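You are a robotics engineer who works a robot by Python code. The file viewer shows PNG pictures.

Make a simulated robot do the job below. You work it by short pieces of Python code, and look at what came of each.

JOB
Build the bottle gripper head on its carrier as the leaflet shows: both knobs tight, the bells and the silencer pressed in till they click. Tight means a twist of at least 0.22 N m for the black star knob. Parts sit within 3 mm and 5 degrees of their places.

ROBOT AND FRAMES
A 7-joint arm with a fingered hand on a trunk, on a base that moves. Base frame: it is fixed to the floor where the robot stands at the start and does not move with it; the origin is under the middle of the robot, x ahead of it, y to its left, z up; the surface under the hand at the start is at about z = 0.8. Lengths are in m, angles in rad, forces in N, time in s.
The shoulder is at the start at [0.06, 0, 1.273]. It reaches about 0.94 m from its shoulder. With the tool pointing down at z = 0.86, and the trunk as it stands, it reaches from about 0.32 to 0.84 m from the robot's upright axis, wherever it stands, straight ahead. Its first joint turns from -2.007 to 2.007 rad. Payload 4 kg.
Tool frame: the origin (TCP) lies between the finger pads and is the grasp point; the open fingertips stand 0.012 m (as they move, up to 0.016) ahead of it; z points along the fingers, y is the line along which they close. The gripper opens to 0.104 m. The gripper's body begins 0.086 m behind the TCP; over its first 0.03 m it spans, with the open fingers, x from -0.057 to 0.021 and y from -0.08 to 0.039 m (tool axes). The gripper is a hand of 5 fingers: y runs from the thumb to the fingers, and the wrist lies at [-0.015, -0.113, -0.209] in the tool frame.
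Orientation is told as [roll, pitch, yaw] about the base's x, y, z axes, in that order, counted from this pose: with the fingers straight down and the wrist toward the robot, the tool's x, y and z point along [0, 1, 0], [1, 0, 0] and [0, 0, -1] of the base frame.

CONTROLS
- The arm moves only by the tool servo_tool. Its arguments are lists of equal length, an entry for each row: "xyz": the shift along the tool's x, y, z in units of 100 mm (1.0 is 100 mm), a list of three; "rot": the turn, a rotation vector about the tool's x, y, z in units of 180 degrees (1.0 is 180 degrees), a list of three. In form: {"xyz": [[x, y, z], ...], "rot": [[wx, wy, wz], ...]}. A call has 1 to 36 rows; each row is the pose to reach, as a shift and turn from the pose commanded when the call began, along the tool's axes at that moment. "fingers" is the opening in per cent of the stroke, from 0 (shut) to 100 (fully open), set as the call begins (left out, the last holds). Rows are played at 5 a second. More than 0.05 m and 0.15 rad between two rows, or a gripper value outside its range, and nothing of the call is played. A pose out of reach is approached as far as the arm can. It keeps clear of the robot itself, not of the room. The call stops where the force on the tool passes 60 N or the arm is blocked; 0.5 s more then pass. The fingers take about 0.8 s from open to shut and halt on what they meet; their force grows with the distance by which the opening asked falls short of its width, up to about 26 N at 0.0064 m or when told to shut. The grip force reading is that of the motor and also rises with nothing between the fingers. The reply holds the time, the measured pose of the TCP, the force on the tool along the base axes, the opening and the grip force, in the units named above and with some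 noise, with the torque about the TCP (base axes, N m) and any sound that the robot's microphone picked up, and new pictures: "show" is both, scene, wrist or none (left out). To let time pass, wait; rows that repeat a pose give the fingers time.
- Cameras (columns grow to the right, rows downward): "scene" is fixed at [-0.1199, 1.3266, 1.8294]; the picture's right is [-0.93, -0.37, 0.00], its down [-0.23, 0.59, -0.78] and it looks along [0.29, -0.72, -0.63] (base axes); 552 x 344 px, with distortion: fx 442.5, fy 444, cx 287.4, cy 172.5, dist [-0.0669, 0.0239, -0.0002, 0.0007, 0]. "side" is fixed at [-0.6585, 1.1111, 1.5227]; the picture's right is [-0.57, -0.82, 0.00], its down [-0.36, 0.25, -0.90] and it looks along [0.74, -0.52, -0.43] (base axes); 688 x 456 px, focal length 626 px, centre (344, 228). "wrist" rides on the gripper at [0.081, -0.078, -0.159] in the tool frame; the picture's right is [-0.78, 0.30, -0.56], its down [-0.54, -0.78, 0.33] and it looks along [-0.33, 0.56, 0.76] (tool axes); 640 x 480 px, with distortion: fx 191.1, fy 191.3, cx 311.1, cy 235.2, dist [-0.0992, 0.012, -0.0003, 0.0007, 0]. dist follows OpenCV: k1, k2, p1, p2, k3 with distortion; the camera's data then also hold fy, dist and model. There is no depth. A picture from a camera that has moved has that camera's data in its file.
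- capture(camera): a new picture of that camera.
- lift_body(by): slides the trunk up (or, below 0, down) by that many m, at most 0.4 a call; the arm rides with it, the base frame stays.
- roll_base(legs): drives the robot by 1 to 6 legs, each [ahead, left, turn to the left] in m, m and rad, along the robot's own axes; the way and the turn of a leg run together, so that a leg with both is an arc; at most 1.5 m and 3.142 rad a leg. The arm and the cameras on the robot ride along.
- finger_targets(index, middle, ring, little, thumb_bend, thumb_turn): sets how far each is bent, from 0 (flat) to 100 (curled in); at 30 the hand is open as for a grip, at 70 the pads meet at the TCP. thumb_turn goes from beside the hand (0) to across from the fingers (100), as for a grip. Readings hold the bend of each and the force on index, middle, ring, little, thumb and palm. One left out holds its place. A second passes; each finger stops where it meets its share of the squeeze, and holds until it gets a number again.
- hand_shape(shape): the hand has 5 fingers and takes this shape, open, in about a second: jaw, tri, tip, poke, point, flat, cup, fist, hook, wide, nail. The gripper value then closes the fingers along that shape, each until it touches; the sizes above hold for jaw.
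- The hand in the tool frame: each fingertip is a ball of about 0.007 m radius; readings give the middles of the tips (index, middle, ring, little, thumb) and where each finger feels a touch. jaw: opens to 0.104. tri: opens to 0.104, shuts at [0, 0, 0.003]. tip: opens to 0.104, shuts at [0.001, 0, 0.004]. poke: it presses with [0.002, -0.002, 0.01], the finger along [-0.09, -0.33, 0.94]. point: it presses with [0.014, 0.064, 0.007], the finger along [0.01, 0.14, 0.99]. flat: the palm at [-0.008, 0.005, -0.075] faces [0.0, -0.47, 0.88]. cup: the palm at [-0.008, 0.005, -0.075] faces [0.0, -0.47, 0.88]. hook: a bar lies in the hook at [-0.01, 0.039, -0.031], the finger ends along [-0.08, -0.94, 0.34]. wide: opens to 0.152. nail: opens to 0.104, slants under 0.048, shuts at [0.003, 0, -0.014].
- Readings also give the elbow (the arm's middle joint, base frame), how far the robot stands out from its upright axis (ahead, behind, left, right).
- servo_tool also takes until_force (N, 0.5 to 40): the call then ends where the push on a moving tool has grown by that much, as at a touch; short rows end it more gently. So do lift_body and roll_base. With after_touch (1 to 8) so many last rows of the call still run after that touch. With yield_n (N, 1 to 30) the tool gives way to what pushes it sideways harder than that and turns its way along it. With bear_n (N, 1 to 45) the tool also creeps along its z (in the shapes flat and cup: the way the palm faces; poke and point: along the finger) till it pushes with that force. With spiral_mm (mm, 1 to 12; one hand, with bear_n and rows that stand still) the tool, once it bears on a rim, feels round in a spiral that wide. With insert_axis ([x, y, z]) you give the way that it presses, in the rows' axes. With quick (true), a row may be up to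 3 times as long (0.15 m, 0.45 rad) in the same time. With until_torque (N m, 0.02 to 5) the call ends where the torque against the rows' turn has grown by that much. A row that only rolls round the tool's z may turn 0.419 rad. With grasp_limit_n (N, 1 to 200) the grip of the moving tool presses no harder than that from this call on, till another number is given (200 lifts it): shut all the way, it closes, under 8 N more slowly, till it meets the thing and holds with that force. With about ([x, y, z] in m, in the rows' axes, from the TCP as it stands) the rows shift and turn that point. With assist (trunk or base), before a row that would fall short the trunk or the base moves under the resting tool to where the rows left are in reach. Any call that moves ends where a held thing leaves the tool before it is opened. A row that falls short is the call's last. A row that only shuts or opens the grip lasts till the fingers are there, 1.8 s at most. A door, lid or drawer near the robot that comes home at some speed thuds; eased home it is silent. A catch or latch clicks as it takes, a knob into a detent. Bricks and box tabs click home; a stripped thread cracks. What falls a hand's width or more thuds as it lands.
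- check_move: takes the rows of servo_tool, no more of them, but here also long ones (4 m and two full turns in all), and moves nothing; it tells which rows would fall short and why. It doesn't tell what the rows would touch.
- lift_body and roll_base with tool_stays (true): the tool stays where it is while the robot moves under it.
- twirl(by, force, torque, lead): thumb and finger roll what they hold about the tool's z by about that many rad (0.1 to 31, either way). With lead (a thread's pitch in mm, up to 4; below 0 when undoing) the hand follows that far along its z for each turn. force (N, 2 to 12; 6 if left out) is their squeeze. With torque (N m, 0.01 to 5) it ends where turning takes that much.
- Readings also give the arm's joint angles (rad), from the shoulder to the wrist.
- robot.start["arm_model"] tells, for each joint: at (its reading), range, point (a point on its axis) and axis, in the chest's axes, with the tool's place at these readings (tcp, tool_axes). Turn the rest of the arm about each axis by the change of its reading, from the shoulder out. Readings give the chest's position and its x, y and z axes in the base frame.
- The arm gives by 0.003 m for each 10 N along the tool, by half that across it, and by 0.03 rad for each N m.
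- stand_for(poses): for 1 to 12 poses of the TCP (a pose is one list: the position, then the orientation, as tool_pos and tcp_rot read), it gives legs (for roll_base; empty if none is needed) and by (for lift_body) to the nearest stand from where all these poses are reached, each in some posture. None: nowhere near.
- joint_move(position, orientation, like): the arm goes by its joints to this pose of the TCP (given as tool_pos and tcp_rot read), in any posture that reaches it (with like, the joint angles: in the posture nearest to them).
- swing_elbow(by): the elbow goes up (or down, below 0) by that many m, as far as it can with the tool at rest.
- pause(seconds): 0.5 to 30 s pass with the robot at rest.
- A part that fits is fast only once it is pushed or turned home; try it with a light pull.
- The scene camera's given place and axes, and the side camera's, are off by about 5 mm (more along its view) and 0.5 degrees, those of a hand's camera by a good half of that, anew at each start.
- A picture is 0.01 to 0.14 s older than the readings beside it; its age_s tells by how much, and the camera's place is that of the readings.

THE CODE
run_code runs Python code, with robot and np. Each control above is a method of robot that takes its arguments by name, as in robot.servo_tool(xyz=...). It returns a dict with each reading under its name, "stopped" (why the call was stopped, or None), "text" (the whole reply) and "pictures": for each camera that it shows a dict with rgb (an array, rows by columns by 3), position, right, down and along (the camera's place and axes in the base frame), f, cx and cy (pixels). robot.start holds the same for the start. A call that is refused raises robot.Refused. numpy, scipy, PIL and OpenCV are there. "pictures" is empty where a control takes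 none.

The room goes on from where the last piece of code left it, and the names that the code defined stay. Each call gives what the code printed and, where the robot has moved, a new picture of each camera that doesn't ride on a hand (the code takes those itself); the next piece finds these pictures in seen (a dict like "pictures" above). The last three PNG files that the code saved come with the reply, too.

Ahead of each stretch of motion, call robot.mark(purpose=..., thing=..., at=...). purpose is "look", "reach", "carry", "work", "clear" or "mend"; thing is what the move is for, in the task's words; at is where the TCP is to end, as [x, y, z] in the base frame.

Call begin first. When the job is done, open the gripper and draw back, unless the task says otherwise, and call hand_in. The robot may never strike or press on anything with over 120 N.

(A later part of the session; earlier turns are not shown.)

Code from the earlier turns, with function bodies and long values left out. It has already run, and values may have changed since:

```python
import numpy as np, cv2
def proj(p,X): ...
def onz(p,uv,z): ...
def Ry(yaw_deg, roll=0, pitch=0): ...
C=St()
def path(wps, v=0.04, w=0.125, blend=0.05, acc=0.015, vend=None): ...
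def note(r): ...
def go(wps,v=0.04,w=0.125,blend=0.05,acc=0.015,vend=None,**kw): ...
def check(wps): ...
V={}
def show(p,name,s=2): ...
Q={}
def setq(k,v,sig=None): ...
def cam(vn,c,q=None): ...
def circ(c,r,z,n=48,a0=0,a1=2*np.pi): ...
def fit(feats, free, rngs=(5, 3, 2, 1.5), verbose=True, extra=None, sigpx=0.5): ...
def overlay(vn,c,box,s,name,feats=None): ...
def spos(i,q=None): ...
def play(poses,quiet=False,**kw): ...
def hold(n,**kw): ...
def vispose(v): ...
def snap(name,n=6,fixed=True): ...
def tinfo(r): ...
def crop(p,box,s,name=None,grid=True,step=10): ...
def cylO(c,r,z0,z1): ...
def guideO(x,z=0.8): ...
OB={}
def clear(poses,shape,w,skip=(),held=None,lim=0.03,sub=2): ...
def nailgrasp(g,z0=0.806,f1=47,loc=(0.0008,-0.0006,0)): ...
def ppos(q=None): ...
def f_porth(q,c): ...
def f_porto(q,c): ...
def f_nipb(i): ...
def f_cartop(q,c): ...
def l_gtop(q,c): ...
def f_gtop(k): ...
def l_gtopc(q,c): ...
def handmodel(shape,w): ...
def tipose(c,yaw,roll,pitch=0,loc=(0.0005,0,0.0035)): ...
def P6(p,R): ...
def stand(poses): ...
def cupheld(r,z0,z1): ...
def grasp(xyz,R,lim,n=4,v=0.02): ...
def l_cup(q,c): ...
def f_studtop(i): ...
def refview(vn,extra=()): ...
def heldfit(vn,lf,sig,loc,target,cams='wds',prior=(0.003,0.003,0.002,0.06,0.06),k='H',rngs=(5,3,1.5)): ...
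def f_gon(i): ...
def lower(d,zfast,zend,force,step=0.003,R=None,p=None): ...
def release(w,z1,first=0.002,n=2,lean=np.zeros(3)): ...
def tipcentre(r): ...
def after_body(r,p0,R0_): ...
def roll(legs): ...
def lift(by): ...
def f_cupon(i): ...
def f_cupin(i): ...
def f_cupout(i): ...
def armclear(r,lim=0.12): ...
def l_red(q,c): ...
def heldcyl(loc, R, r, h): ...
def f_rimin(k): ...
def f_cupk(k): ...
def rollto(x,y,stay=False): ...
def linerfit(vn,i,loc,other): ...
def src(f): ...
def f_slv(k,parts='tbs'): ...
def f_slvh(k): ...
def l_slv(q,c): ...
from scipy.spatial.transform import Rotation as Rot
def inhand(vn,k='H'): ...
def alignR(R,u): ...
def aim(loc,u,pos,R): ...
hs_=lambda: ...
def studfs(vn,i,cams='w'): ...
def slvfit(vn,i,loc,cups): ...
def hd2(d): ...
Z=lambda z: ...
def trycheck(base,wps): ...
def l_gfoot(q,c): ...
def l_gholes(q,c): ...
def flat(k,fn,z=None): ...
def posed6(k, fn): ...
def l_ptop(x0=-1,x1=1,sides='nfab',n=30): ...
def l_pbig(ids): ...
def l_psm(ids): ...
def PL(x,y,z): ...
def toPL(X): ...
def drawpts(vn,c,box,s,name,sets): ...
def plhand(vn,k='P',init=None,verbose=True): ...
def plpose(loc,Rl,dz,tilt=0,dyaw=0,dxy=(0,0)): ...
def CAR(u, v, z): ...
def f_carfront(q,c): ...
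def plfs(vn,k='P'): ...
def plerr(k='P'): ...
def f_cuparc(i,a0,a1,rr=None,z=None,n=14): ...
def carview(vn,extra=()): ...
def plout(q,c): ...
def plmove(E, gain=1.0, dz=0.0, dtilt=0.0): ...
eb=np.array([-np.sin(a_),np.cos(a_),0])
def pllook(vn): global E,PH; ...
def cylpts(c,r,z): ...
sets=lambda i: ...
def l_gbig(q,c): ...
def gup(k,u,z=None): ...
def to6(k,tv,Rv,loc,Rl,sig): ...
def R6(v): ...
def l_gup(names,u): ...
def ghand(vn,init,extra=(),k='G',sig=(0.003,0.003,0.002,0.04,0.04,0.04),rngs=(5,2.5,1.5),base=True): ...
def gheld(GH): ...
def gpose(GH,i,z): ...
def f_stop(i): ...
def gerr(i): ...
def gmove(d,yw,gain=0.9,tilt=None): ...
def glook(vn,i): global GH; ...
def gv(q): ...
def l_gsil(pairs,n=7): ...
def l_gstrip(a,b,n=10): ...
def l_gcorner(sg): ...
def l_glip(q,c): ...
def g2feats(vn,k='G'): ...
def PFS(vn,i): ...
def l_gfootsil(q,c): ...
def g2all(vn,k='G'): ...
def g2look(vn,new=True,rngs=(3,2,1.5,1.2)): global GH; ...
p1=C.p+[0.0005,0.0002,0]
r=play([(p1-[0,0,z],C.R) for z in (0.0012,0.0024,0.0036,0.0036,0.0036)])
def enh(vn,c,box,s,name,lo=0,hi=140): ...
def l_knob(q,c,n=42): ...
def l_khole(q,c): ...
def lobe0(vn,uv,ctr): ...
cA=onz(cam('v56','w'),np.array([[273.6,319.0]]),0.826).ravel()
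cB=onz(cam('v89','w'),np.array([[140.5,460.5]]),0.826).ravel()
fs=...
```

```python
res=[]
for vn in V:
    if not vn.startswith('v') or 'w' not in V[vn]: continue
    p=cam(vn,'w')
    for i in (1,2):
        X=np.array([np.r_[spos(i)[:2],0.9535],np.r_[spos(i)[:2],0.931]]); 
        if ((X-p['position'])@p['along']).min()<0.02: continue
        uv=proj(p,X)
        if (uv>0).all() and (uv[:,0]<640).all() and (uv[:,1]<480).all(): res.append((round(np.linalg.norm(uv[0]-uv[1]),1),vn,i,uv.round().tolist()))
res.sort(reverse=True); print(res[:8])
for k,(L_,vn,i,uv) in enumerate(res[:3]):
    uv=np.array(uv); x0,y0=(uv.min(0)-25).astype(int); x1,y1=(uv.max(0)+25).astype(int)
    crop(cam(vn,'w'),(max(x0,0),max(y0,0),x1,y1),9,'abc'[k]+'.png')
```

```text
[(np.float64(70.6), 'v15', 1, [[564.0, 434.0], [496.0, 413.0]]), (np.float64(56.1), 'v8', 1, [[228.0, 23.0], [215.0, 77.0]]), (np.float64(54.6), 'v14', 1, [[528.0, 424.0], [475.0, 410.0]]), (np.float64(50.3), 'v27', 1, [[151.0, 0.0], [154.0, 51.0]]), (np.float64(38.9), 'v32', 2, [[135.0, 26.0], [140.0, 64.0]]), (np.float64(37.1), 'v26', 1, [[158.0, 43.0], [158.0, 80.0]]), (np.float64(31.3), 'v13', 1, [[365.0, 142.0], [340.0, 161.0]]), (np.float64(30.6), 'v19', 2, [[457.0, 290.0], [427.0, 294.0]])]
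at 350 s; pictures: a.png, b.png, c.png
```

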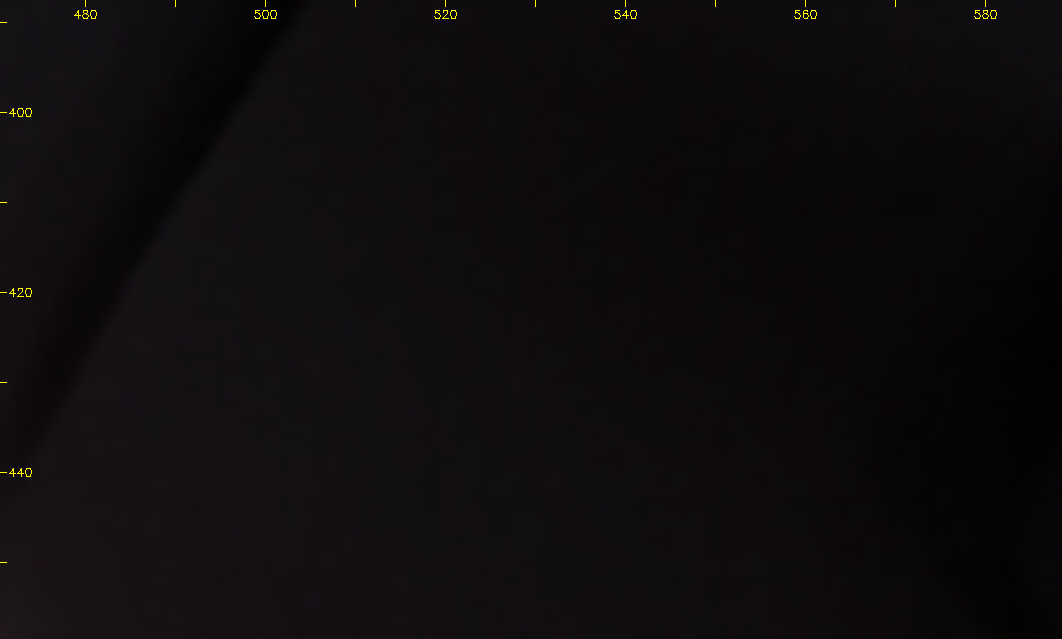

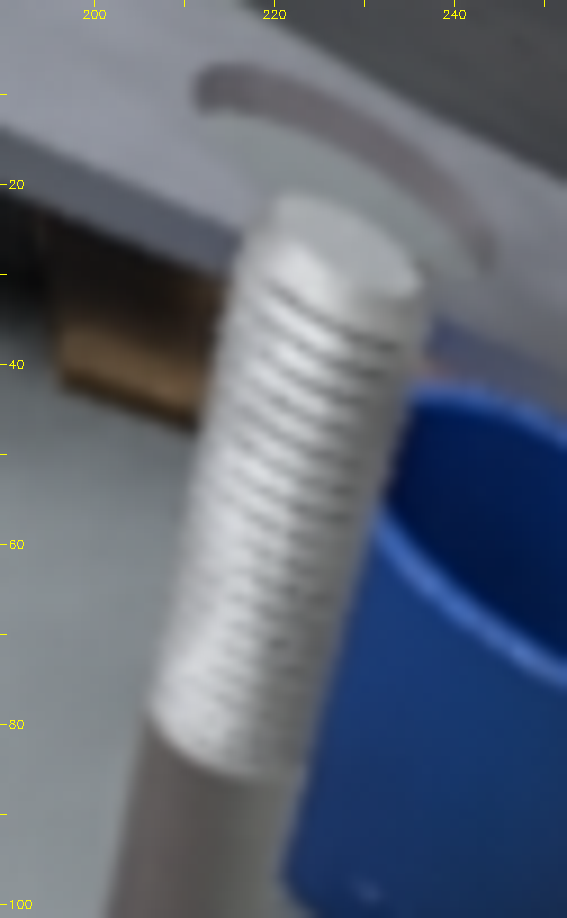

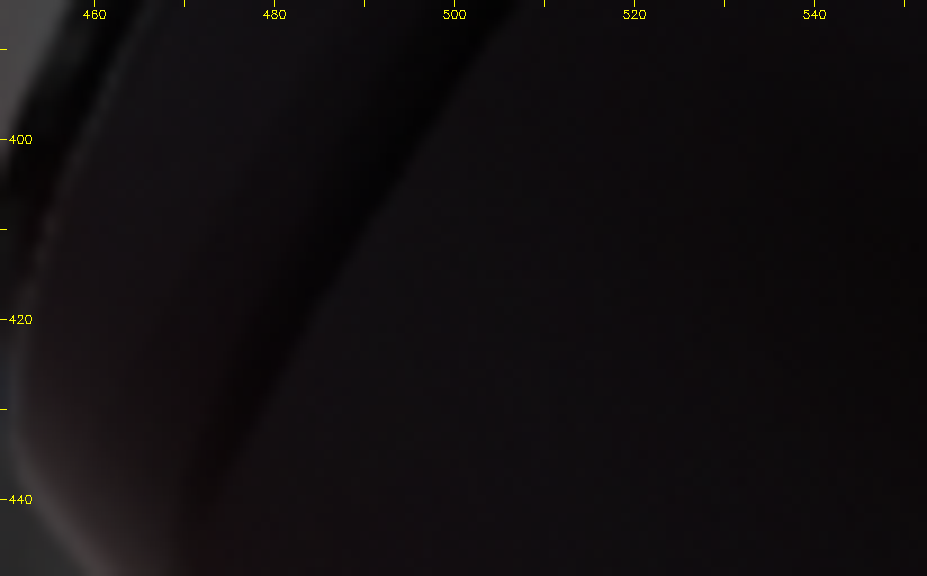

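```python
am=robot.start['arm_model']; print(am if len(str(am))<2500 else am.keys())
print(r['joint angles'],r['elbow'])
G2f=Q['G'].copy()
OB['gd2']=guideO(np.r_[Q['S2'][:2],Q['car'][2]-np.pi/2],0.926)
for i in (1,2):
    out=[]
    for yw in range(-180,180,10):
        c=clear([(np.r_[Q['S%d'%i][:2],z],Ry(yw)) for z in (0.945,0.968)],'tip',0.036,lim=0.05,skip=('stud1','stud2','plate','slv1','slv2','cup1','cup2','cup3'))
        m=min([x[1] for x in c]+[50])
        if m>-3: out.append((yw,m,c[0][2] if c else ''))
    print(i,out)
```

```text
{'at': [0.71, 0.19216, 0.40492, 2.178, 0.63198, 0.21118, -0.91769], 'range': [[-1.95477, 1.95477], [-0.31416, 2.70526], [-2.56563, 2.56563], [0.03491, 2.6529], [-2.86234, 2.86234], [-2.00713, 2.00713], [-3.00197, 3.00197]], 'point': [[0.059, -0.0004, -0.0998], [0.0589, -0.0004, 0.0002], [0.074, -0.0135, 0.1032], [0.1093, -0.044, 0.3438], [0.1866, -0.0627, 0.2649], [0.3511, -0.1023, 0.0975], [0.3932, -0.1023, 0.0416]], 'axis': [[0.0009, 0.0003, -1.0], [0.6518, 0.7584, 0.0008], [0.144, -0.1247, 0.9817], [0.3058, 0.9491, 0.0758], [0.6908, -0.1664, -0.7036], [0.6338, 0.6077, 0.4785], [0.6025, 0.0001, -0.7981]], 'slides': [False, False, False, False, False, False, False], 'tcp': [0.4647, -0.0873, -0.1116], 'tool_axes': [[-0.0001, 1.0, 0.0001], [1.0, 0.0001, 0.0008], [0.0008, 0.0001, -1.0]]}
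[1.246, 1.531, 1.309, 1.515, -0.74, 1.447, -2.217] [0.2116, -0.2858, 1.2941]
1 [(-110, -2, 'palm'), (-20, 1, 'thumb'), (-10, 4, 'index'), (0, 4, 'index'), (10, 4, 'index'), (20, 5, 'index'), (30, 4, 'index'), (40, 4, 'index'), (50, 4, 'index'), (60, 1, 'palm'), (70, -2, 'palm')]
2 [(-180, 4, 'index'), (-170, 4, 'index'), (-160, 5, 'index'), (-150, 4, 'index'), (-140, 4, 'index'), (-130, 4, 'index'), (-120, 1, 'palm'), (-110, -2, 'palm'), (70, -2, 'palm'), (160, 1, 'thumb'), (170, 4, 'index')]
at 350 s; pictures: none, as the robot has not moved
```

```python
def upO(i):
    a=Q['car'][2]+(np.pi/2 if i==1 else -np.pi/2); Rg=Rot.from_rotvec([0,0,a]).as_matrix(); o=np.r_[Q['S%d'%i][:2],0.926]
    def f(X):
        L_=(X-o)@Rg; v=np.abs(L_[:,1]); z=L_[:,2]
        d2=np.maximum.reduce([v-0.049,z-0.112,-z,((v-0.049)*0.0386+(z-0.073)*0.0335)/0.0511,((v-0.049)*0.0315-(z-0.0345)*0.0245)/0.0399])
        du=np.abs(L_[:,0]-0.0414)-0.0016
        return np.hypot(np.maximum(d2,0),np.maximum(du,0))+np.minimum(np.maximum(d2,du),0)
    return f
print(OB['stud1'](np.array([[0.3429,0.2798,0.97]])))
OB['up1']=upO(1); OB['up2']=upO(2)
OBall=dict(OB)
def upclear(i,poses,shape,w):
    c=clear(poses,shape,w,lim=0.06,skip=[k for k in OB if k!='up%d'%i]); return c[0][1:3] if c else (60,'')
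for i,rg in ((1,range(-60,110,10)),(2,range(120,290,10))):
    print(i,[(yw,)+upclear(i,[(np.r_[Q['S%d'%i][:2],z],Ry(yw)) for z in (0.945,0.968)],'tip',0.036) for yw in rg])
kA=Q['KA'][:3]; S2=Q['S2']
for yw in (170,180,190,203):
    wps=[(C.p+Z(0.08),C.R),(np.r_[kA[:2],1.0],Ry(130)),(np.r_[kA[:2],0.825],Ry(130)),(np.r_[kA[:2],1.0],Ry(150)),(np.r_[S2[:2],1.08],Ry(yw)),(np.r_[S2[:2],0.97],Ry(yw)),(np.r_[S2[:2],0.944],Ry(yw))]
    print(yw,check(wps).split('\n')[0][:260])
```

```text
[0.017]
1 [(-60, -10, 'thumb'), (-50, -9, 'thumb'), (-40, -6, 'thumb'), (-30, -3, 'thumb'), (-20, 2, 'thumb'), (-10, 7, 'thumb'), (0, 12, 'thumb'), (10, 18, 'thumb'), (20, 19, 'palm'), (30, 14, 'palm'), (40, 9, 'palm'), (50, 5, 'palm'), (60, 1, 'palm'), (70, -1, 'palm'), (80, -4, 'index'), (90, -6, 'index'), (100, -7, 'index')]
2 [(120, -10, 'thumb'), (130, -9, 'thumb'), (140, -6, 'thumb'), (150, -3, 'thumb'), (160, 2, 'thumb'), (170, 7, 'thumb'), (180, 12, 'thumb'), (190, 18, 'thumb'), (200, 19, 'palm'), (210, 14, 'palm'), (220, 9, 'palm'), (230, 5, 'palm'), (240, 1, 'palm'), (250, -1, 'palm'), (260, -4, 'index'), (270, -6, 'index'), (280, -7, 'index')]
170 would fall short: row 3, 4 (row 3: joint 4 at its end (1 is at the shoulder); short by 0.078 m and 0.0 rad; another posture of the arm reaches the last pose; with assist the robot looks for a place from which the rows are in reach)
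180 would fall short: row 3, 4 (row 3: joint 4 at its end (1 is at the shoulder); short by 0.078 m and 0.0 rad; another posture of the arm reaches the last pose; with assist the robot looks for a place from which the rows are in reach)
190 would fall short: row 3, 4 (row 3: joint 4 at its end (1 is at the shoulder); short by 0.078 m and 0.0 rad; another posture of the arm reaches the last pose; with assist the robot looks for a place from which the rows are in reach)
203 would fall short: row 3, 4 (row 3: joint 4 at its end (1 is at the shoulder); short by 0.078 m and 0.0 rad; another posture of the arm reaches the last pose; with assist the robot looks for a place from which the rows are in reach)
at 350 s; pictures: scene, side
```

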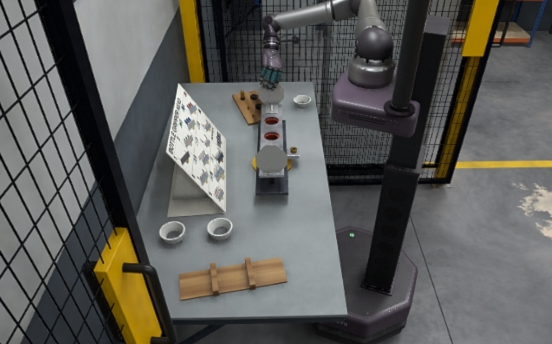

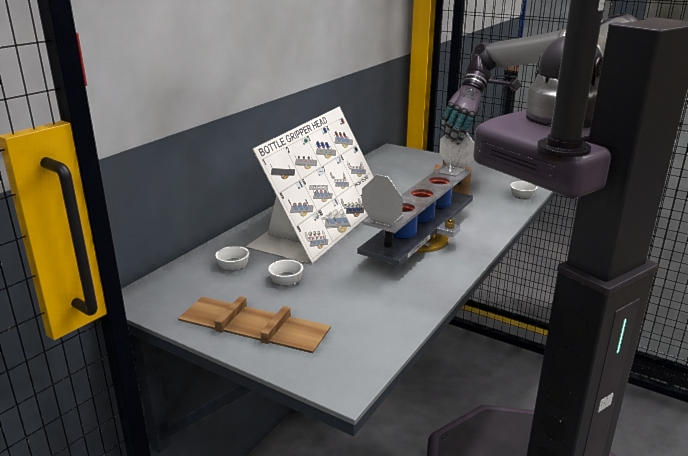

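```python
kB=Q['KB'][:3]; S1=Q['S1']
print(np.degrees(Q['KA'][5]),np.degrees(Q['KB'][5]))
for yp in (47,73,98.5):
    wps=[(C.p+Z(0.08),C.R),(np.r_[kA[:2],1.02],Ry(yp)),(np.r_[kA[:2],0.825],Ry(yp)),(np.r_[kA[:2],1.0],Ry(yp)),(np.array([0.52,-0.11,1.09]),Ry(160)),(np.r_[S2[:2],1.08],Ry(200)),(np.r_[S2[:2],0.97],Ry(200)),(np.r_[S2[:2],0.944],Ry(200)),(np.r_[S2[:2],0.944],Ry(225)),(np.r_[S2[:2],0.944],Ry(172))]
    print(yp,check(wps).split('\n')[0][:260])
for yp in (16,42,68):
    wps=[(C.p+Z(0.08),C.R),(np.r_[S2[:2],1.08],Ry(200)),(np.array([0.55,-0.13,1.09]),Ry(120)),(np.r_[kB[:2],1.0],Ry(yp)),(np.r_[kB[:2],0.825],Ry(yp)),(np.r_[kB[:2],1.0],Ry(yp)),(np.array([0.40,0.1,1.09]),Ry(23)),(np.r_[S1[:2],1.05],Ry(20)),(np.r_[S1[:2],0.97],Ry(20)),(np.r_[S1[:2],0.944],Ry(20)),(np.r_[S1[:2],0.944],Ry(45)),(np.r_[S1[:2],0.944],Ry(-8))]
    print(yp,check(wps).split('\n')[0][:260])
```

```text
21.421845958416604 67.77739330977853
47 every row is in reach
73 every row is in reach
98.5 every row is in reach
16 every row is in reach
42 would fall short: row 12 (row 12: the arm would meet the robot's body; short by 0.001 m and 0.419 rad; another posture of the arm reaches the last pose; with assist the robot looks for a place from which the rows are in reach)
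68 would fall short: row 5, 6 (row 5: joint 4 at its end (1 is at the shoulder); short by 0.099 m and 0.0 rad; another posture of the arm reaches the last pose; with assist the robot looks for a place from which the rows are in reach)
at 350 s; pictures: scene, side
```

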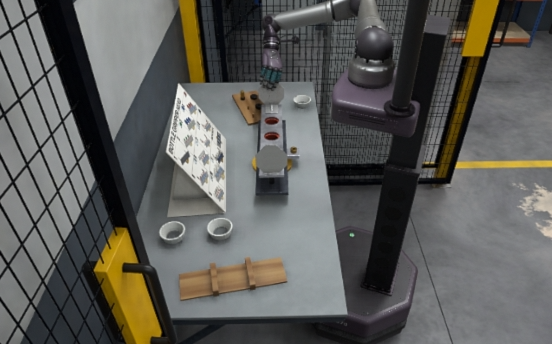

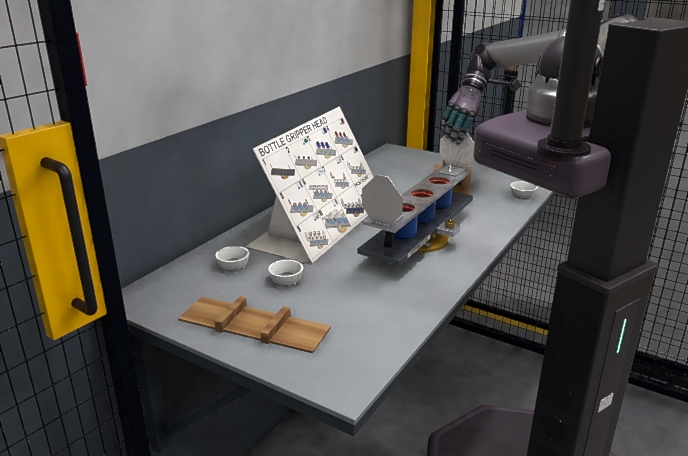

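```python
OB['pegA']=cylO([0.6044,-0.1331],0.004,0.80,0.825); OB['pegB']=cylO([0.6514,-0.1856],0.004,0.80,0.825)
OB['knobA']=cylO(kA[:2],0.017,0.80,0.828); OB['knobB']=cylO(kB[:2],0.017,0.80,0.828)
robot.mark(purpose="clear",thing="far guide",at=[0.491,-0.072,1.015])
p0=C.p.copy()
r=play([(p0+[0,0,0.003],C.R),(p0+[0,0,0.005],C.R)],fingers=40)
robot.mark(purpose="reach",thing="first black star knob",at=[0.611,-0.204,0.86])
RK=Ry(73)
mid_=np.array([0.575,-0.175,1.04])
wps=[(p0+[0,0,0.082],C.R),(mid_,Ry(90,-3))]
print(clear(path(wps,v=0.035,blend=0.03)[1:],'jaw',0.042,lim=0.05))
r=go(wps,v=0.035,blend=0.03)
r=robot.hand_shape(shape='tip'); note(r); print(r['fingertips'])
hv=np.r_[kA[:2],0.858]
wps=[(hv+Z(0.06),RK),(hv,RK)]
print(clear(path(wps,v=0.035)+[(hv-Z(0.0315),RK)],'tip',0.055,lim=0.04))
r=go(wps,v=0.035,fingers=52); print(r['fingertips'])
snap('v95')
setq('KA',Q['KA'],[0.005,0.005,0.002,1e-4,1e-4,0.3])
fit([('v95','w',posed6('KA',f),'k') for f in (l_knob,l_khole)],['KA'],rngs=(5,2.5,1.5))
overlay('v95','w',(240,220,360,330),8,'a.png'); show(V['v95']['w'],'w.png')
```

```text
t 351.2 pos [0.4905, -0.0696, 1.0105] cam [0.4895, -0.0701, 1.0113] rot [-0.275, -0.083, 2.243] F [0.2, -0.7, -0.7] T [0.01, 0.0, -0.02] w 0.0355 gf 0.1 [0.1, 0.0, 0.0, 0.0, 0.1, 0.1]  
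[('up2', 19, 'index', 0), ('gd2', 19, 'thumb', 0)]
t 353.7 pos [0.5771, -0.1728, 1.039] cam [0.577, -0.1715, 1.0395] rot [-0.052, -0.005, 1.579] F [1.1, 1.1, 0.1] T [-0.02, 0.0, 0.03] w 0.0401 gf 0.1 [0.0, 0.0, 0.0, 0.0, 0.0, 0.0]  
[[0.0007, 0.0578, 0.0018], [-0.0088, -0.0046, -0.0448], [-0.0251, -0.0077, -0.0499], [-0.0357, -0.0084, -0.0566], [-0.0002, -0.0598, 0.0022]]
[('knobA', 10, 'thumb', 7), ('table', 15, 'index', 7), ('pegB', 24, 'index', 7), ('pegA', 24, 'index', 7)]
t 356.7 pos [0.6138, -0.1999, 0.8567] cam [0.614, -0.1997, 0.8574] rot [-0.002, -0.002, 1.278] F [-0.1, 0.4, 0.5] T [-0.01, 0.04, 0.0] w 0.0527 gf 0.1 [0.0, 0.0, 0.0, 0.0, 0.1, 0.0]  
[[0.0001, 0.0333, 0.0038], [-0.0092, -0.0044, -0.0462], [-0.0248, -0.007, -0.0547], [-0.0369, -0.0082, -0.0621], [-0.0005, -0.0352, 0.0033]]
n 49 med|e| 0.118
  KA [ 0.6098 -0.2037  0.8294  0.      0.      0.3739] +- [5.e-01 3.e-01 1.e+00 1.e-01 1.e-01 3.e+02]
at 357 s; pictures: scene, side, a.png, w.png
```

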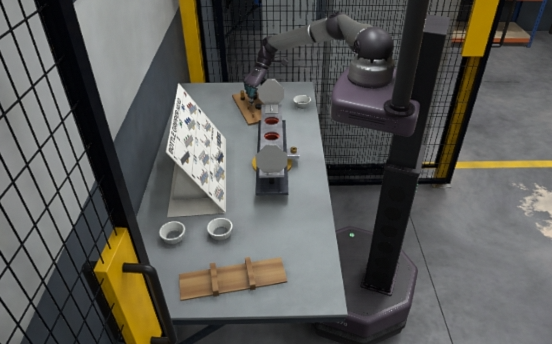

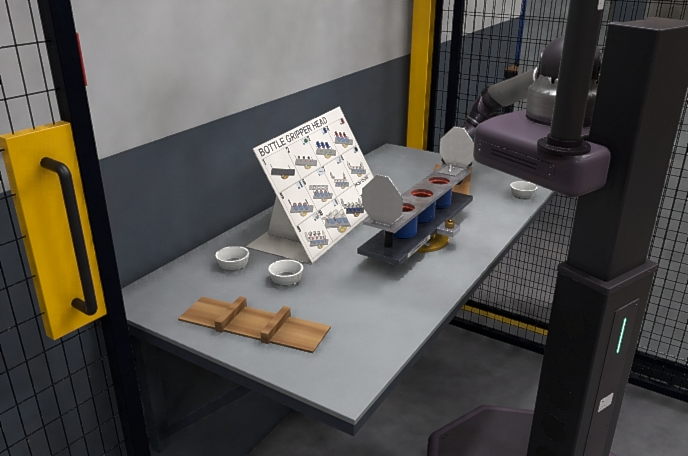

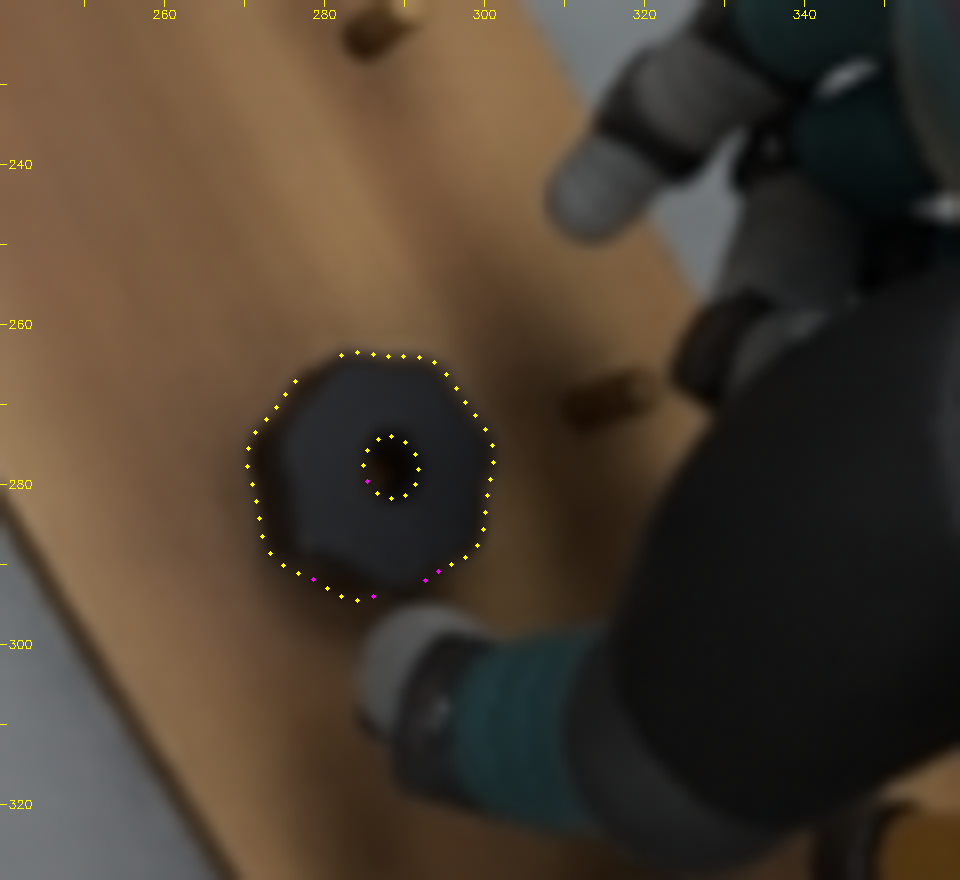

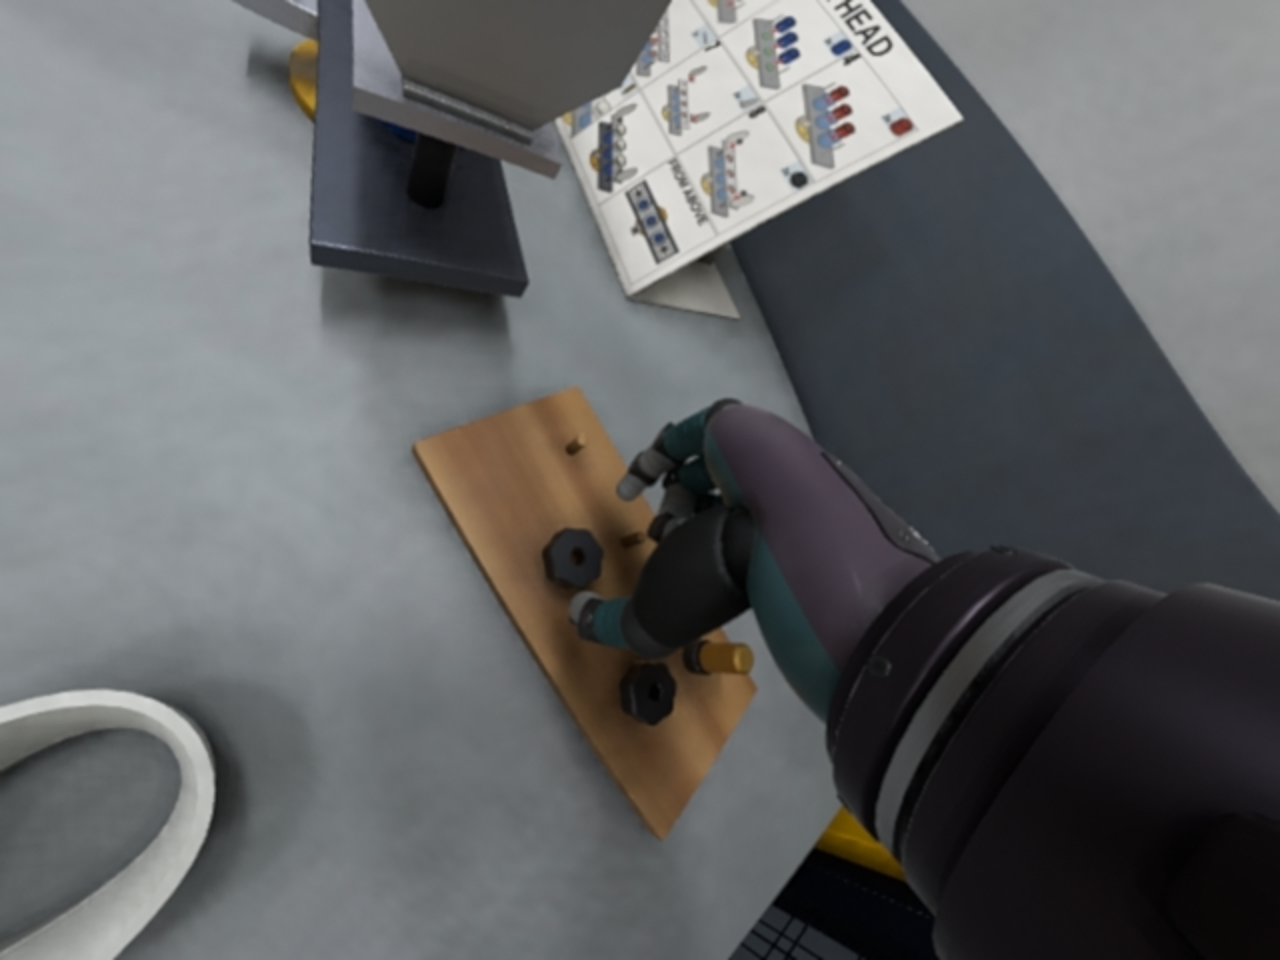

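```python
def GP(i,u,v,z):
    a=Q['car'][2]+(np.pi/2 if i==1 else -np.pi/2); return np.r_[Q['S%d'%i][:2],Q['P'][2]]+Rot.from_rotvec([0,0,a]).as_matrix()@np.array([u,v,z])
vs_=np.linspace(-0.025,0.025,14)
drawpts('v95','w',(165,20,295,110),8,'a.png',[([GP(2,0.047,v,0.003) for v in vs_],(255,255,0)),([GP(2,0.047,v,0) for v in vs_],(255,0,255)),([GP(2,0.050,v*1.6,0) for v in vs_],(0,255,255)),([GP(2,0.050,v*1.6,-0.008) for v in vs_],(0,255,0))])
enh('v95','w',(165,20,295,110),8,'b.png',20,170)
enh('v95','w',(300,305,390,370),11,'c.png',0,130)
```

```text
at 357 s; pictures: a.png, b.png, c.png
```

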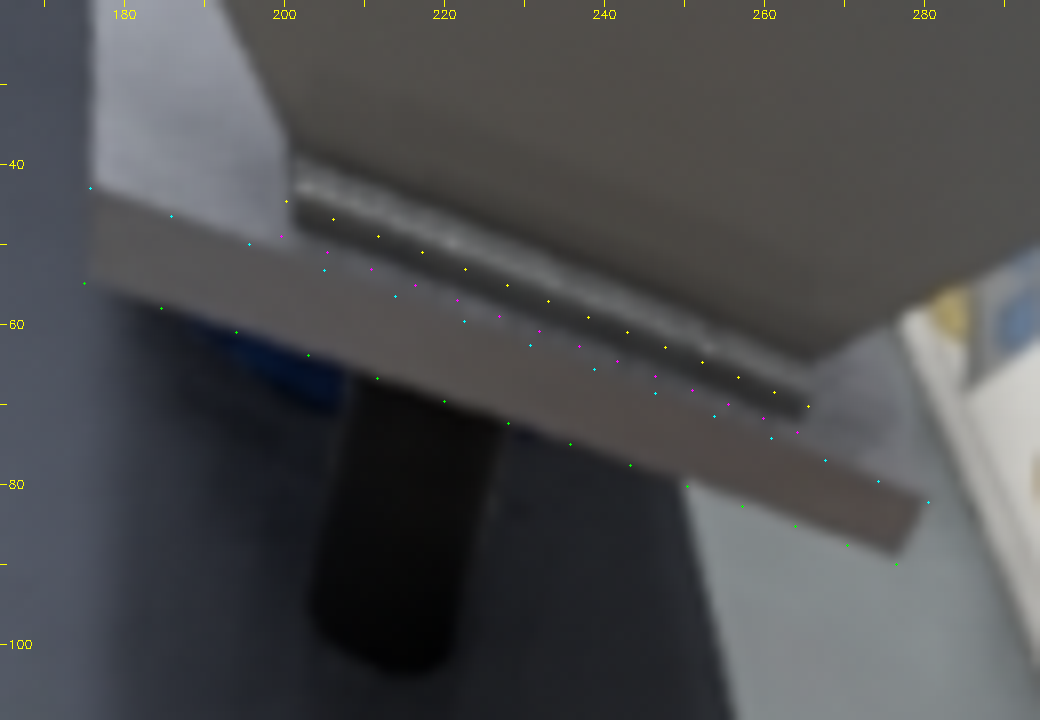

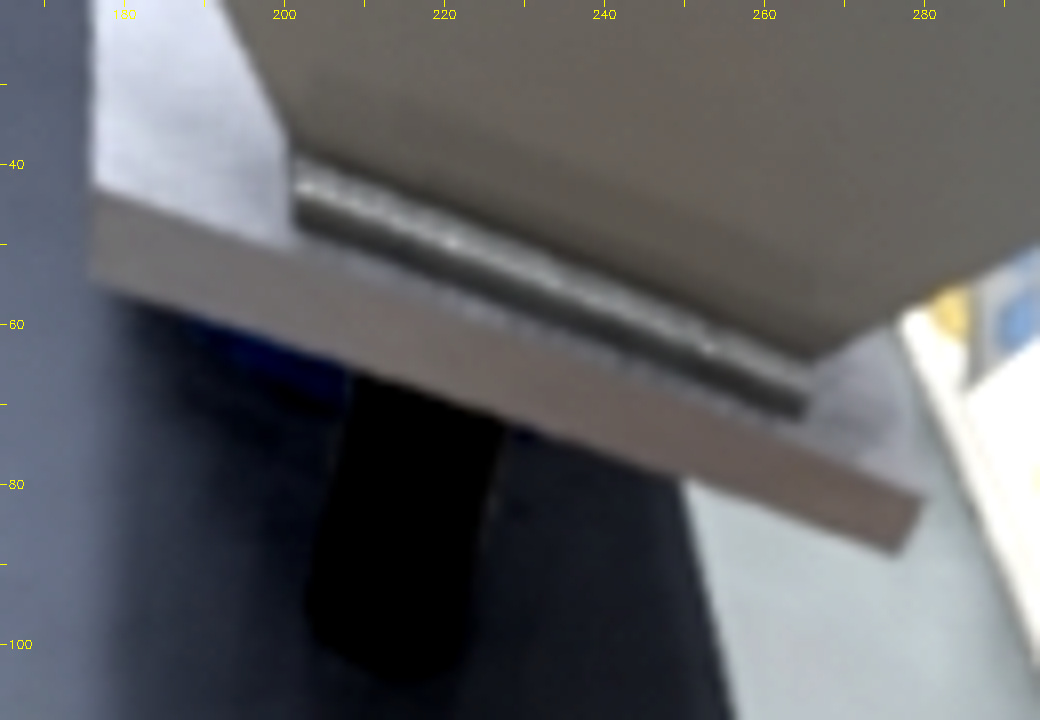

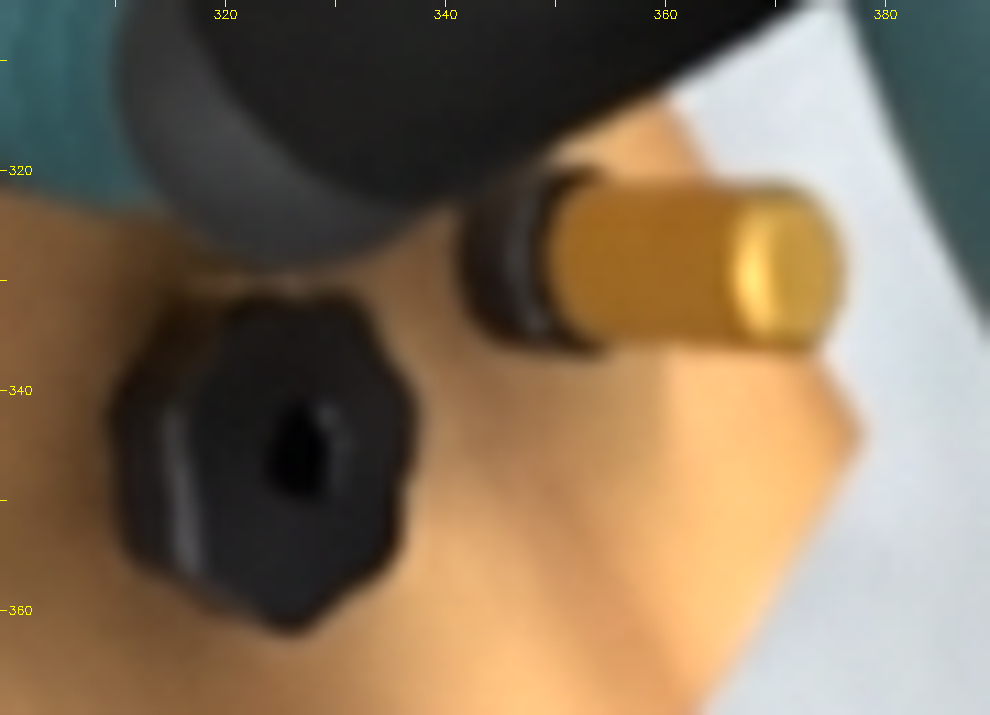

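```python
def resync(vn):
    tv,Rv=vispose(vn); C.p=tv.copy(); C.R=Rv.copy()
resync('v95')
t=np.r_[Q['KA'][:2],0.8268]-RK@np.array([0,-0.0005,0])
t[:2]=C.p[:2]+0.8*(t[:2]-C.p[:2])
robot.mark(purpose="reach",thing="first black star knob",at=[0.610,-0.204,0.827])
r=go([(np.r_[t[:2],C.p[2]-0.008],RK),(t,RK)],v=0.014,acc=0.006,blend=0.004,fingers=44)
snap('v96')
setq('KA',Q['KA'],[0.005,0.005,0.001,1e-4,1e-4,0.3])
fit([('v96','w',posed6('KA',f),'k') for f in (l_knob,l_khole)],['KA'],rngs=(4,2.5,1.5))
tv,Rv=vispose('v96'); print('knob top in tool',Rv.T@(Q['KA'][:3]-tv),r['fingertips'])
overlay('v96','w',(255,220,355,320),9,'a.png')
```

```text
t 358.0 pos [0.6095, -0.2034, 0.8282] cam [0.6101, -0.2025, 0.8287] rot [-0.001, 0.001, 1.276] F [0.3, 0.6, 0.4] T [-0.01, 0.02, 0.03] w 0.0431 gf 0.1 [0.0, 0.1, 0.0, 0.0, 0.0, 0.0]  
n 32 med|e| 0.176
  KA [ 0.6091 -0.2039  0.8293 -0.      0.      0.3028] +- [6.000e-01 3.000e-01 1.000e+00 1.000e-01 1.000e-01 1.134e+02]
knob top in tool [ 0.00030437 -0.00092426 -0.0009529 ] [[-0.0001, 0.0303, 0.0042], [-0.0092, -0.0044, -0.0462], [-0.0248, -0.007, -0.0547], [-0.0357, -0.0072, -0.0616], [-0.0012, -0.031, 0.0029]]
at 358 s; pictures: scene, side, a.png
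```

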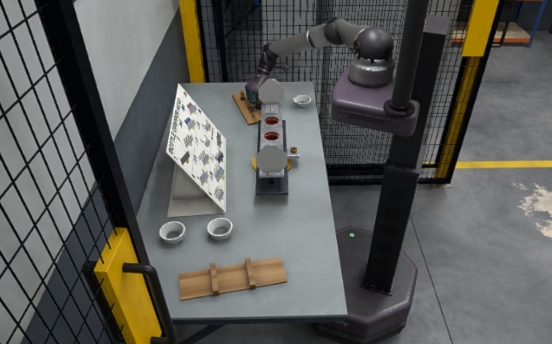

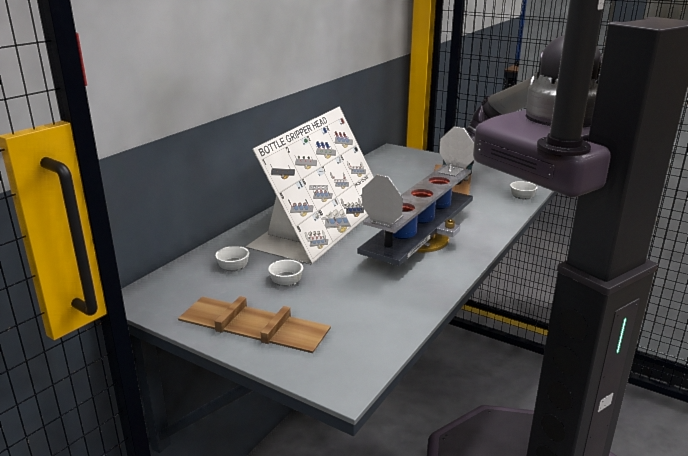

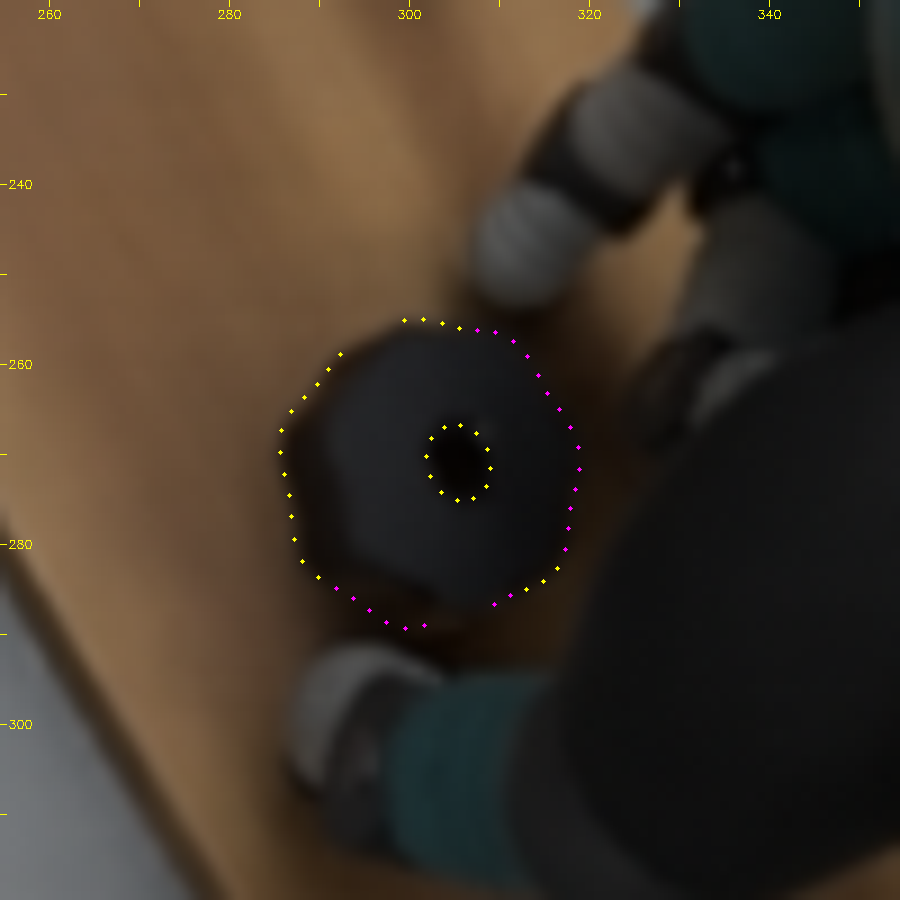

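```python
r=hold(3,fingers=0,grasp_limit_n=9); tinfo(r); print(r['fingertips'])
OB.pop('knobA',None)
locK=np.array([0.0003,-0.0009,-0.001]); KH=0.018
RT=Ry(198)
pT=np.r_[S2[:2],0.9535+0.008+KH]-RT@locK
p0=C.p.copy()
wps=[(p0+Z(0.05),C.R),(np.array([0.585,-0.15,1.02]),Ry(100)),(np.array([0.53,-0.02,1.085]),Ry(165)),(pT+Z(0.085)+0.012*eb,RT),(pT+Z(0.025)+0.004*eb,RT),(pT,RT)]
ps=path(wps,v=0.035,w=0.14,acc=0.012,blend=0.03)
hk=np.array([[0.014*np.cos(t),0.014*np.sin(t),z,0.003] for t in np.linspace(0,6.28,12) for z in (0.002,0.008)]+[[0,0,0.011,0.006]])
print(len(ps),clear(ps[1:],'tip',0.032,lim=0.06,held=hk)); print(check(ps+[(pT-Z(0.034),RT)]).split('\n')[0])
```

```text
t 360.1 pos [0.6092, -0.2036, 0.8281] cam [0.6098, -0.2026, 0.8285] rot [-0.001, 0.0, 1.278] F [0.9, -0.1, -1.1] T [0.01, 0.0, 0.0] w 0.0259 gf 9.5 [8.9, 0.1, 0.0, 0.1, 9.0, 0.1]  
    ['mean force: [0.12, 0.07, -0.13]', 'touch: [[-0.0002, 0.0161, 0.0042], -, -, -, [0.0, -0.0164, 0.0028]]']
  tip 0 [0.0003, 0.0204, 0.0037] touch-centre [-0.5 -4.3  0.5] 8.9
  tip 4 [0.0002, -0.0217, 0.0032] touch-centre [-0.2  5.3 -0.4] 9.0
[[0.0003, 0.0204, 0.0037], [-0.0093, -0.0038, -0.0575], [-0.0248, -0.0061, -0.0644], [-0.0373, -0.0056, -0.0704], [0.0002, -0.0217, 0.0032]]
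23 [('stud2', 9, 'held', 21), ('gd2', 23, 'index', 8.5), ('up2', 23, 'held', 21), ('plate', 35, 'held', 21), ('pegB', 36, 'held', 0), ('slv2', 44, 'held', 21), ('table', 45, 'held', 0), ('pegA', 48, 'index', 0), ('cup3', 55, 'held', 21)]
every row is in reach
at 360 s; pictures: scene, side
```

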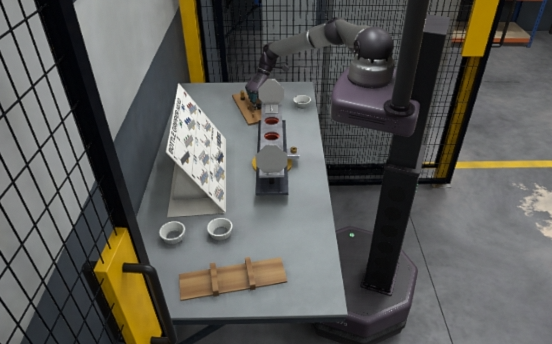

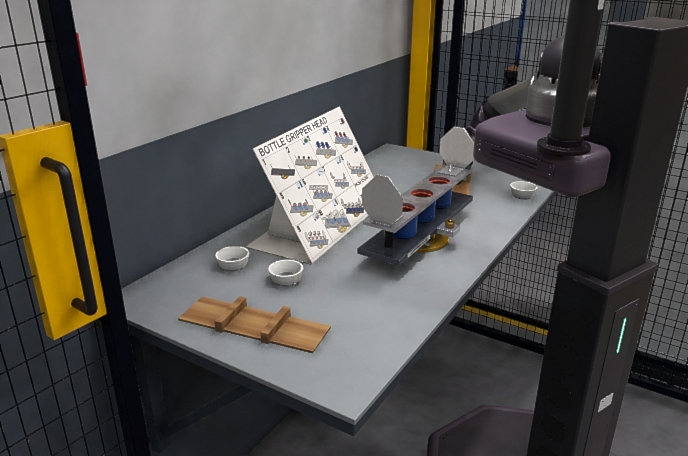

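```python
pT=np.r_[S2[:2],0.9535+0.010+0.019]-RT@locK
wps=[(p0+Z(0.05),C.R),(np.array([0.595,-0.16,1.05]),Ry(100)),(np.array([0.53,-0.02,1.095]),Ry(168)),(pT+Z(0.085)+0.014*eb,RT),(pT+Z(0.025)+0.005*eb,RT),(pT,RT)]
ps=path(wps,v=0.035,w=0.14,acc=0.012,blend=0.03)
print(len(ps),clear(ps[1:],'tip',0.032,lim=0.05,held=hk)); print(check(ps).split('\n')[0])
robot.mark(purpose="carry",thing="first black star knob onto the right stud",at=[round(float(x),3) for x in pT])
r=play(ps); tinfo(r); print(r['joint angles'],r['elbow'])
snap('v97'); show(V['v97']['w'],'w.png')
crop(cam('v97','d'),(420,105,485,185),12,'b.png')
```

```text
24 [('stud2', 12, 'held', 22), ('gd2', 23, 'held', 22), ('up2', 23, 'held', 22), ('pegB', 36, 'held', 0), ('plate', 38, 'held', 22), ('table', 44, 'held', 0), ('slv2', 47, 'held', 22), ('pegA', 47, 'index', 0)]
every row is in reach
t 365.4 pos [0.4754, -0.0372, 0.9817] cam [0.4737, -0.0378, 0.9803] rot [0.003, -0.008, -2.832] F [0.2, 0.9, -0.4] T [0.03, -0.01, 0.01] w 0.0254 gf 8.9 [8.8, 0.1, 0.0, 0.0, 8.9, 0.0]  
    ['touch: [[-0.0002, 0.0157, 0.0048], -, -, -, [0.0008, -0.0165, 0.0033]]']
  tip 0 [0.0003, 0.0204, 0.0037] touch-centre [-0.5 -4.7  1.1] 8.8
  tip 4 [0.001, -0.0209, 0.0028] touch-centre [-0.2  4.4  0.5] 8.9
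[0.784, 1.393, 1.119, 1.592, -1.131, 1.726, -2.756] [0.3417, -0.1996, 1.3446]
at 365 s; pictures: scene, side, w.png, b.png
```

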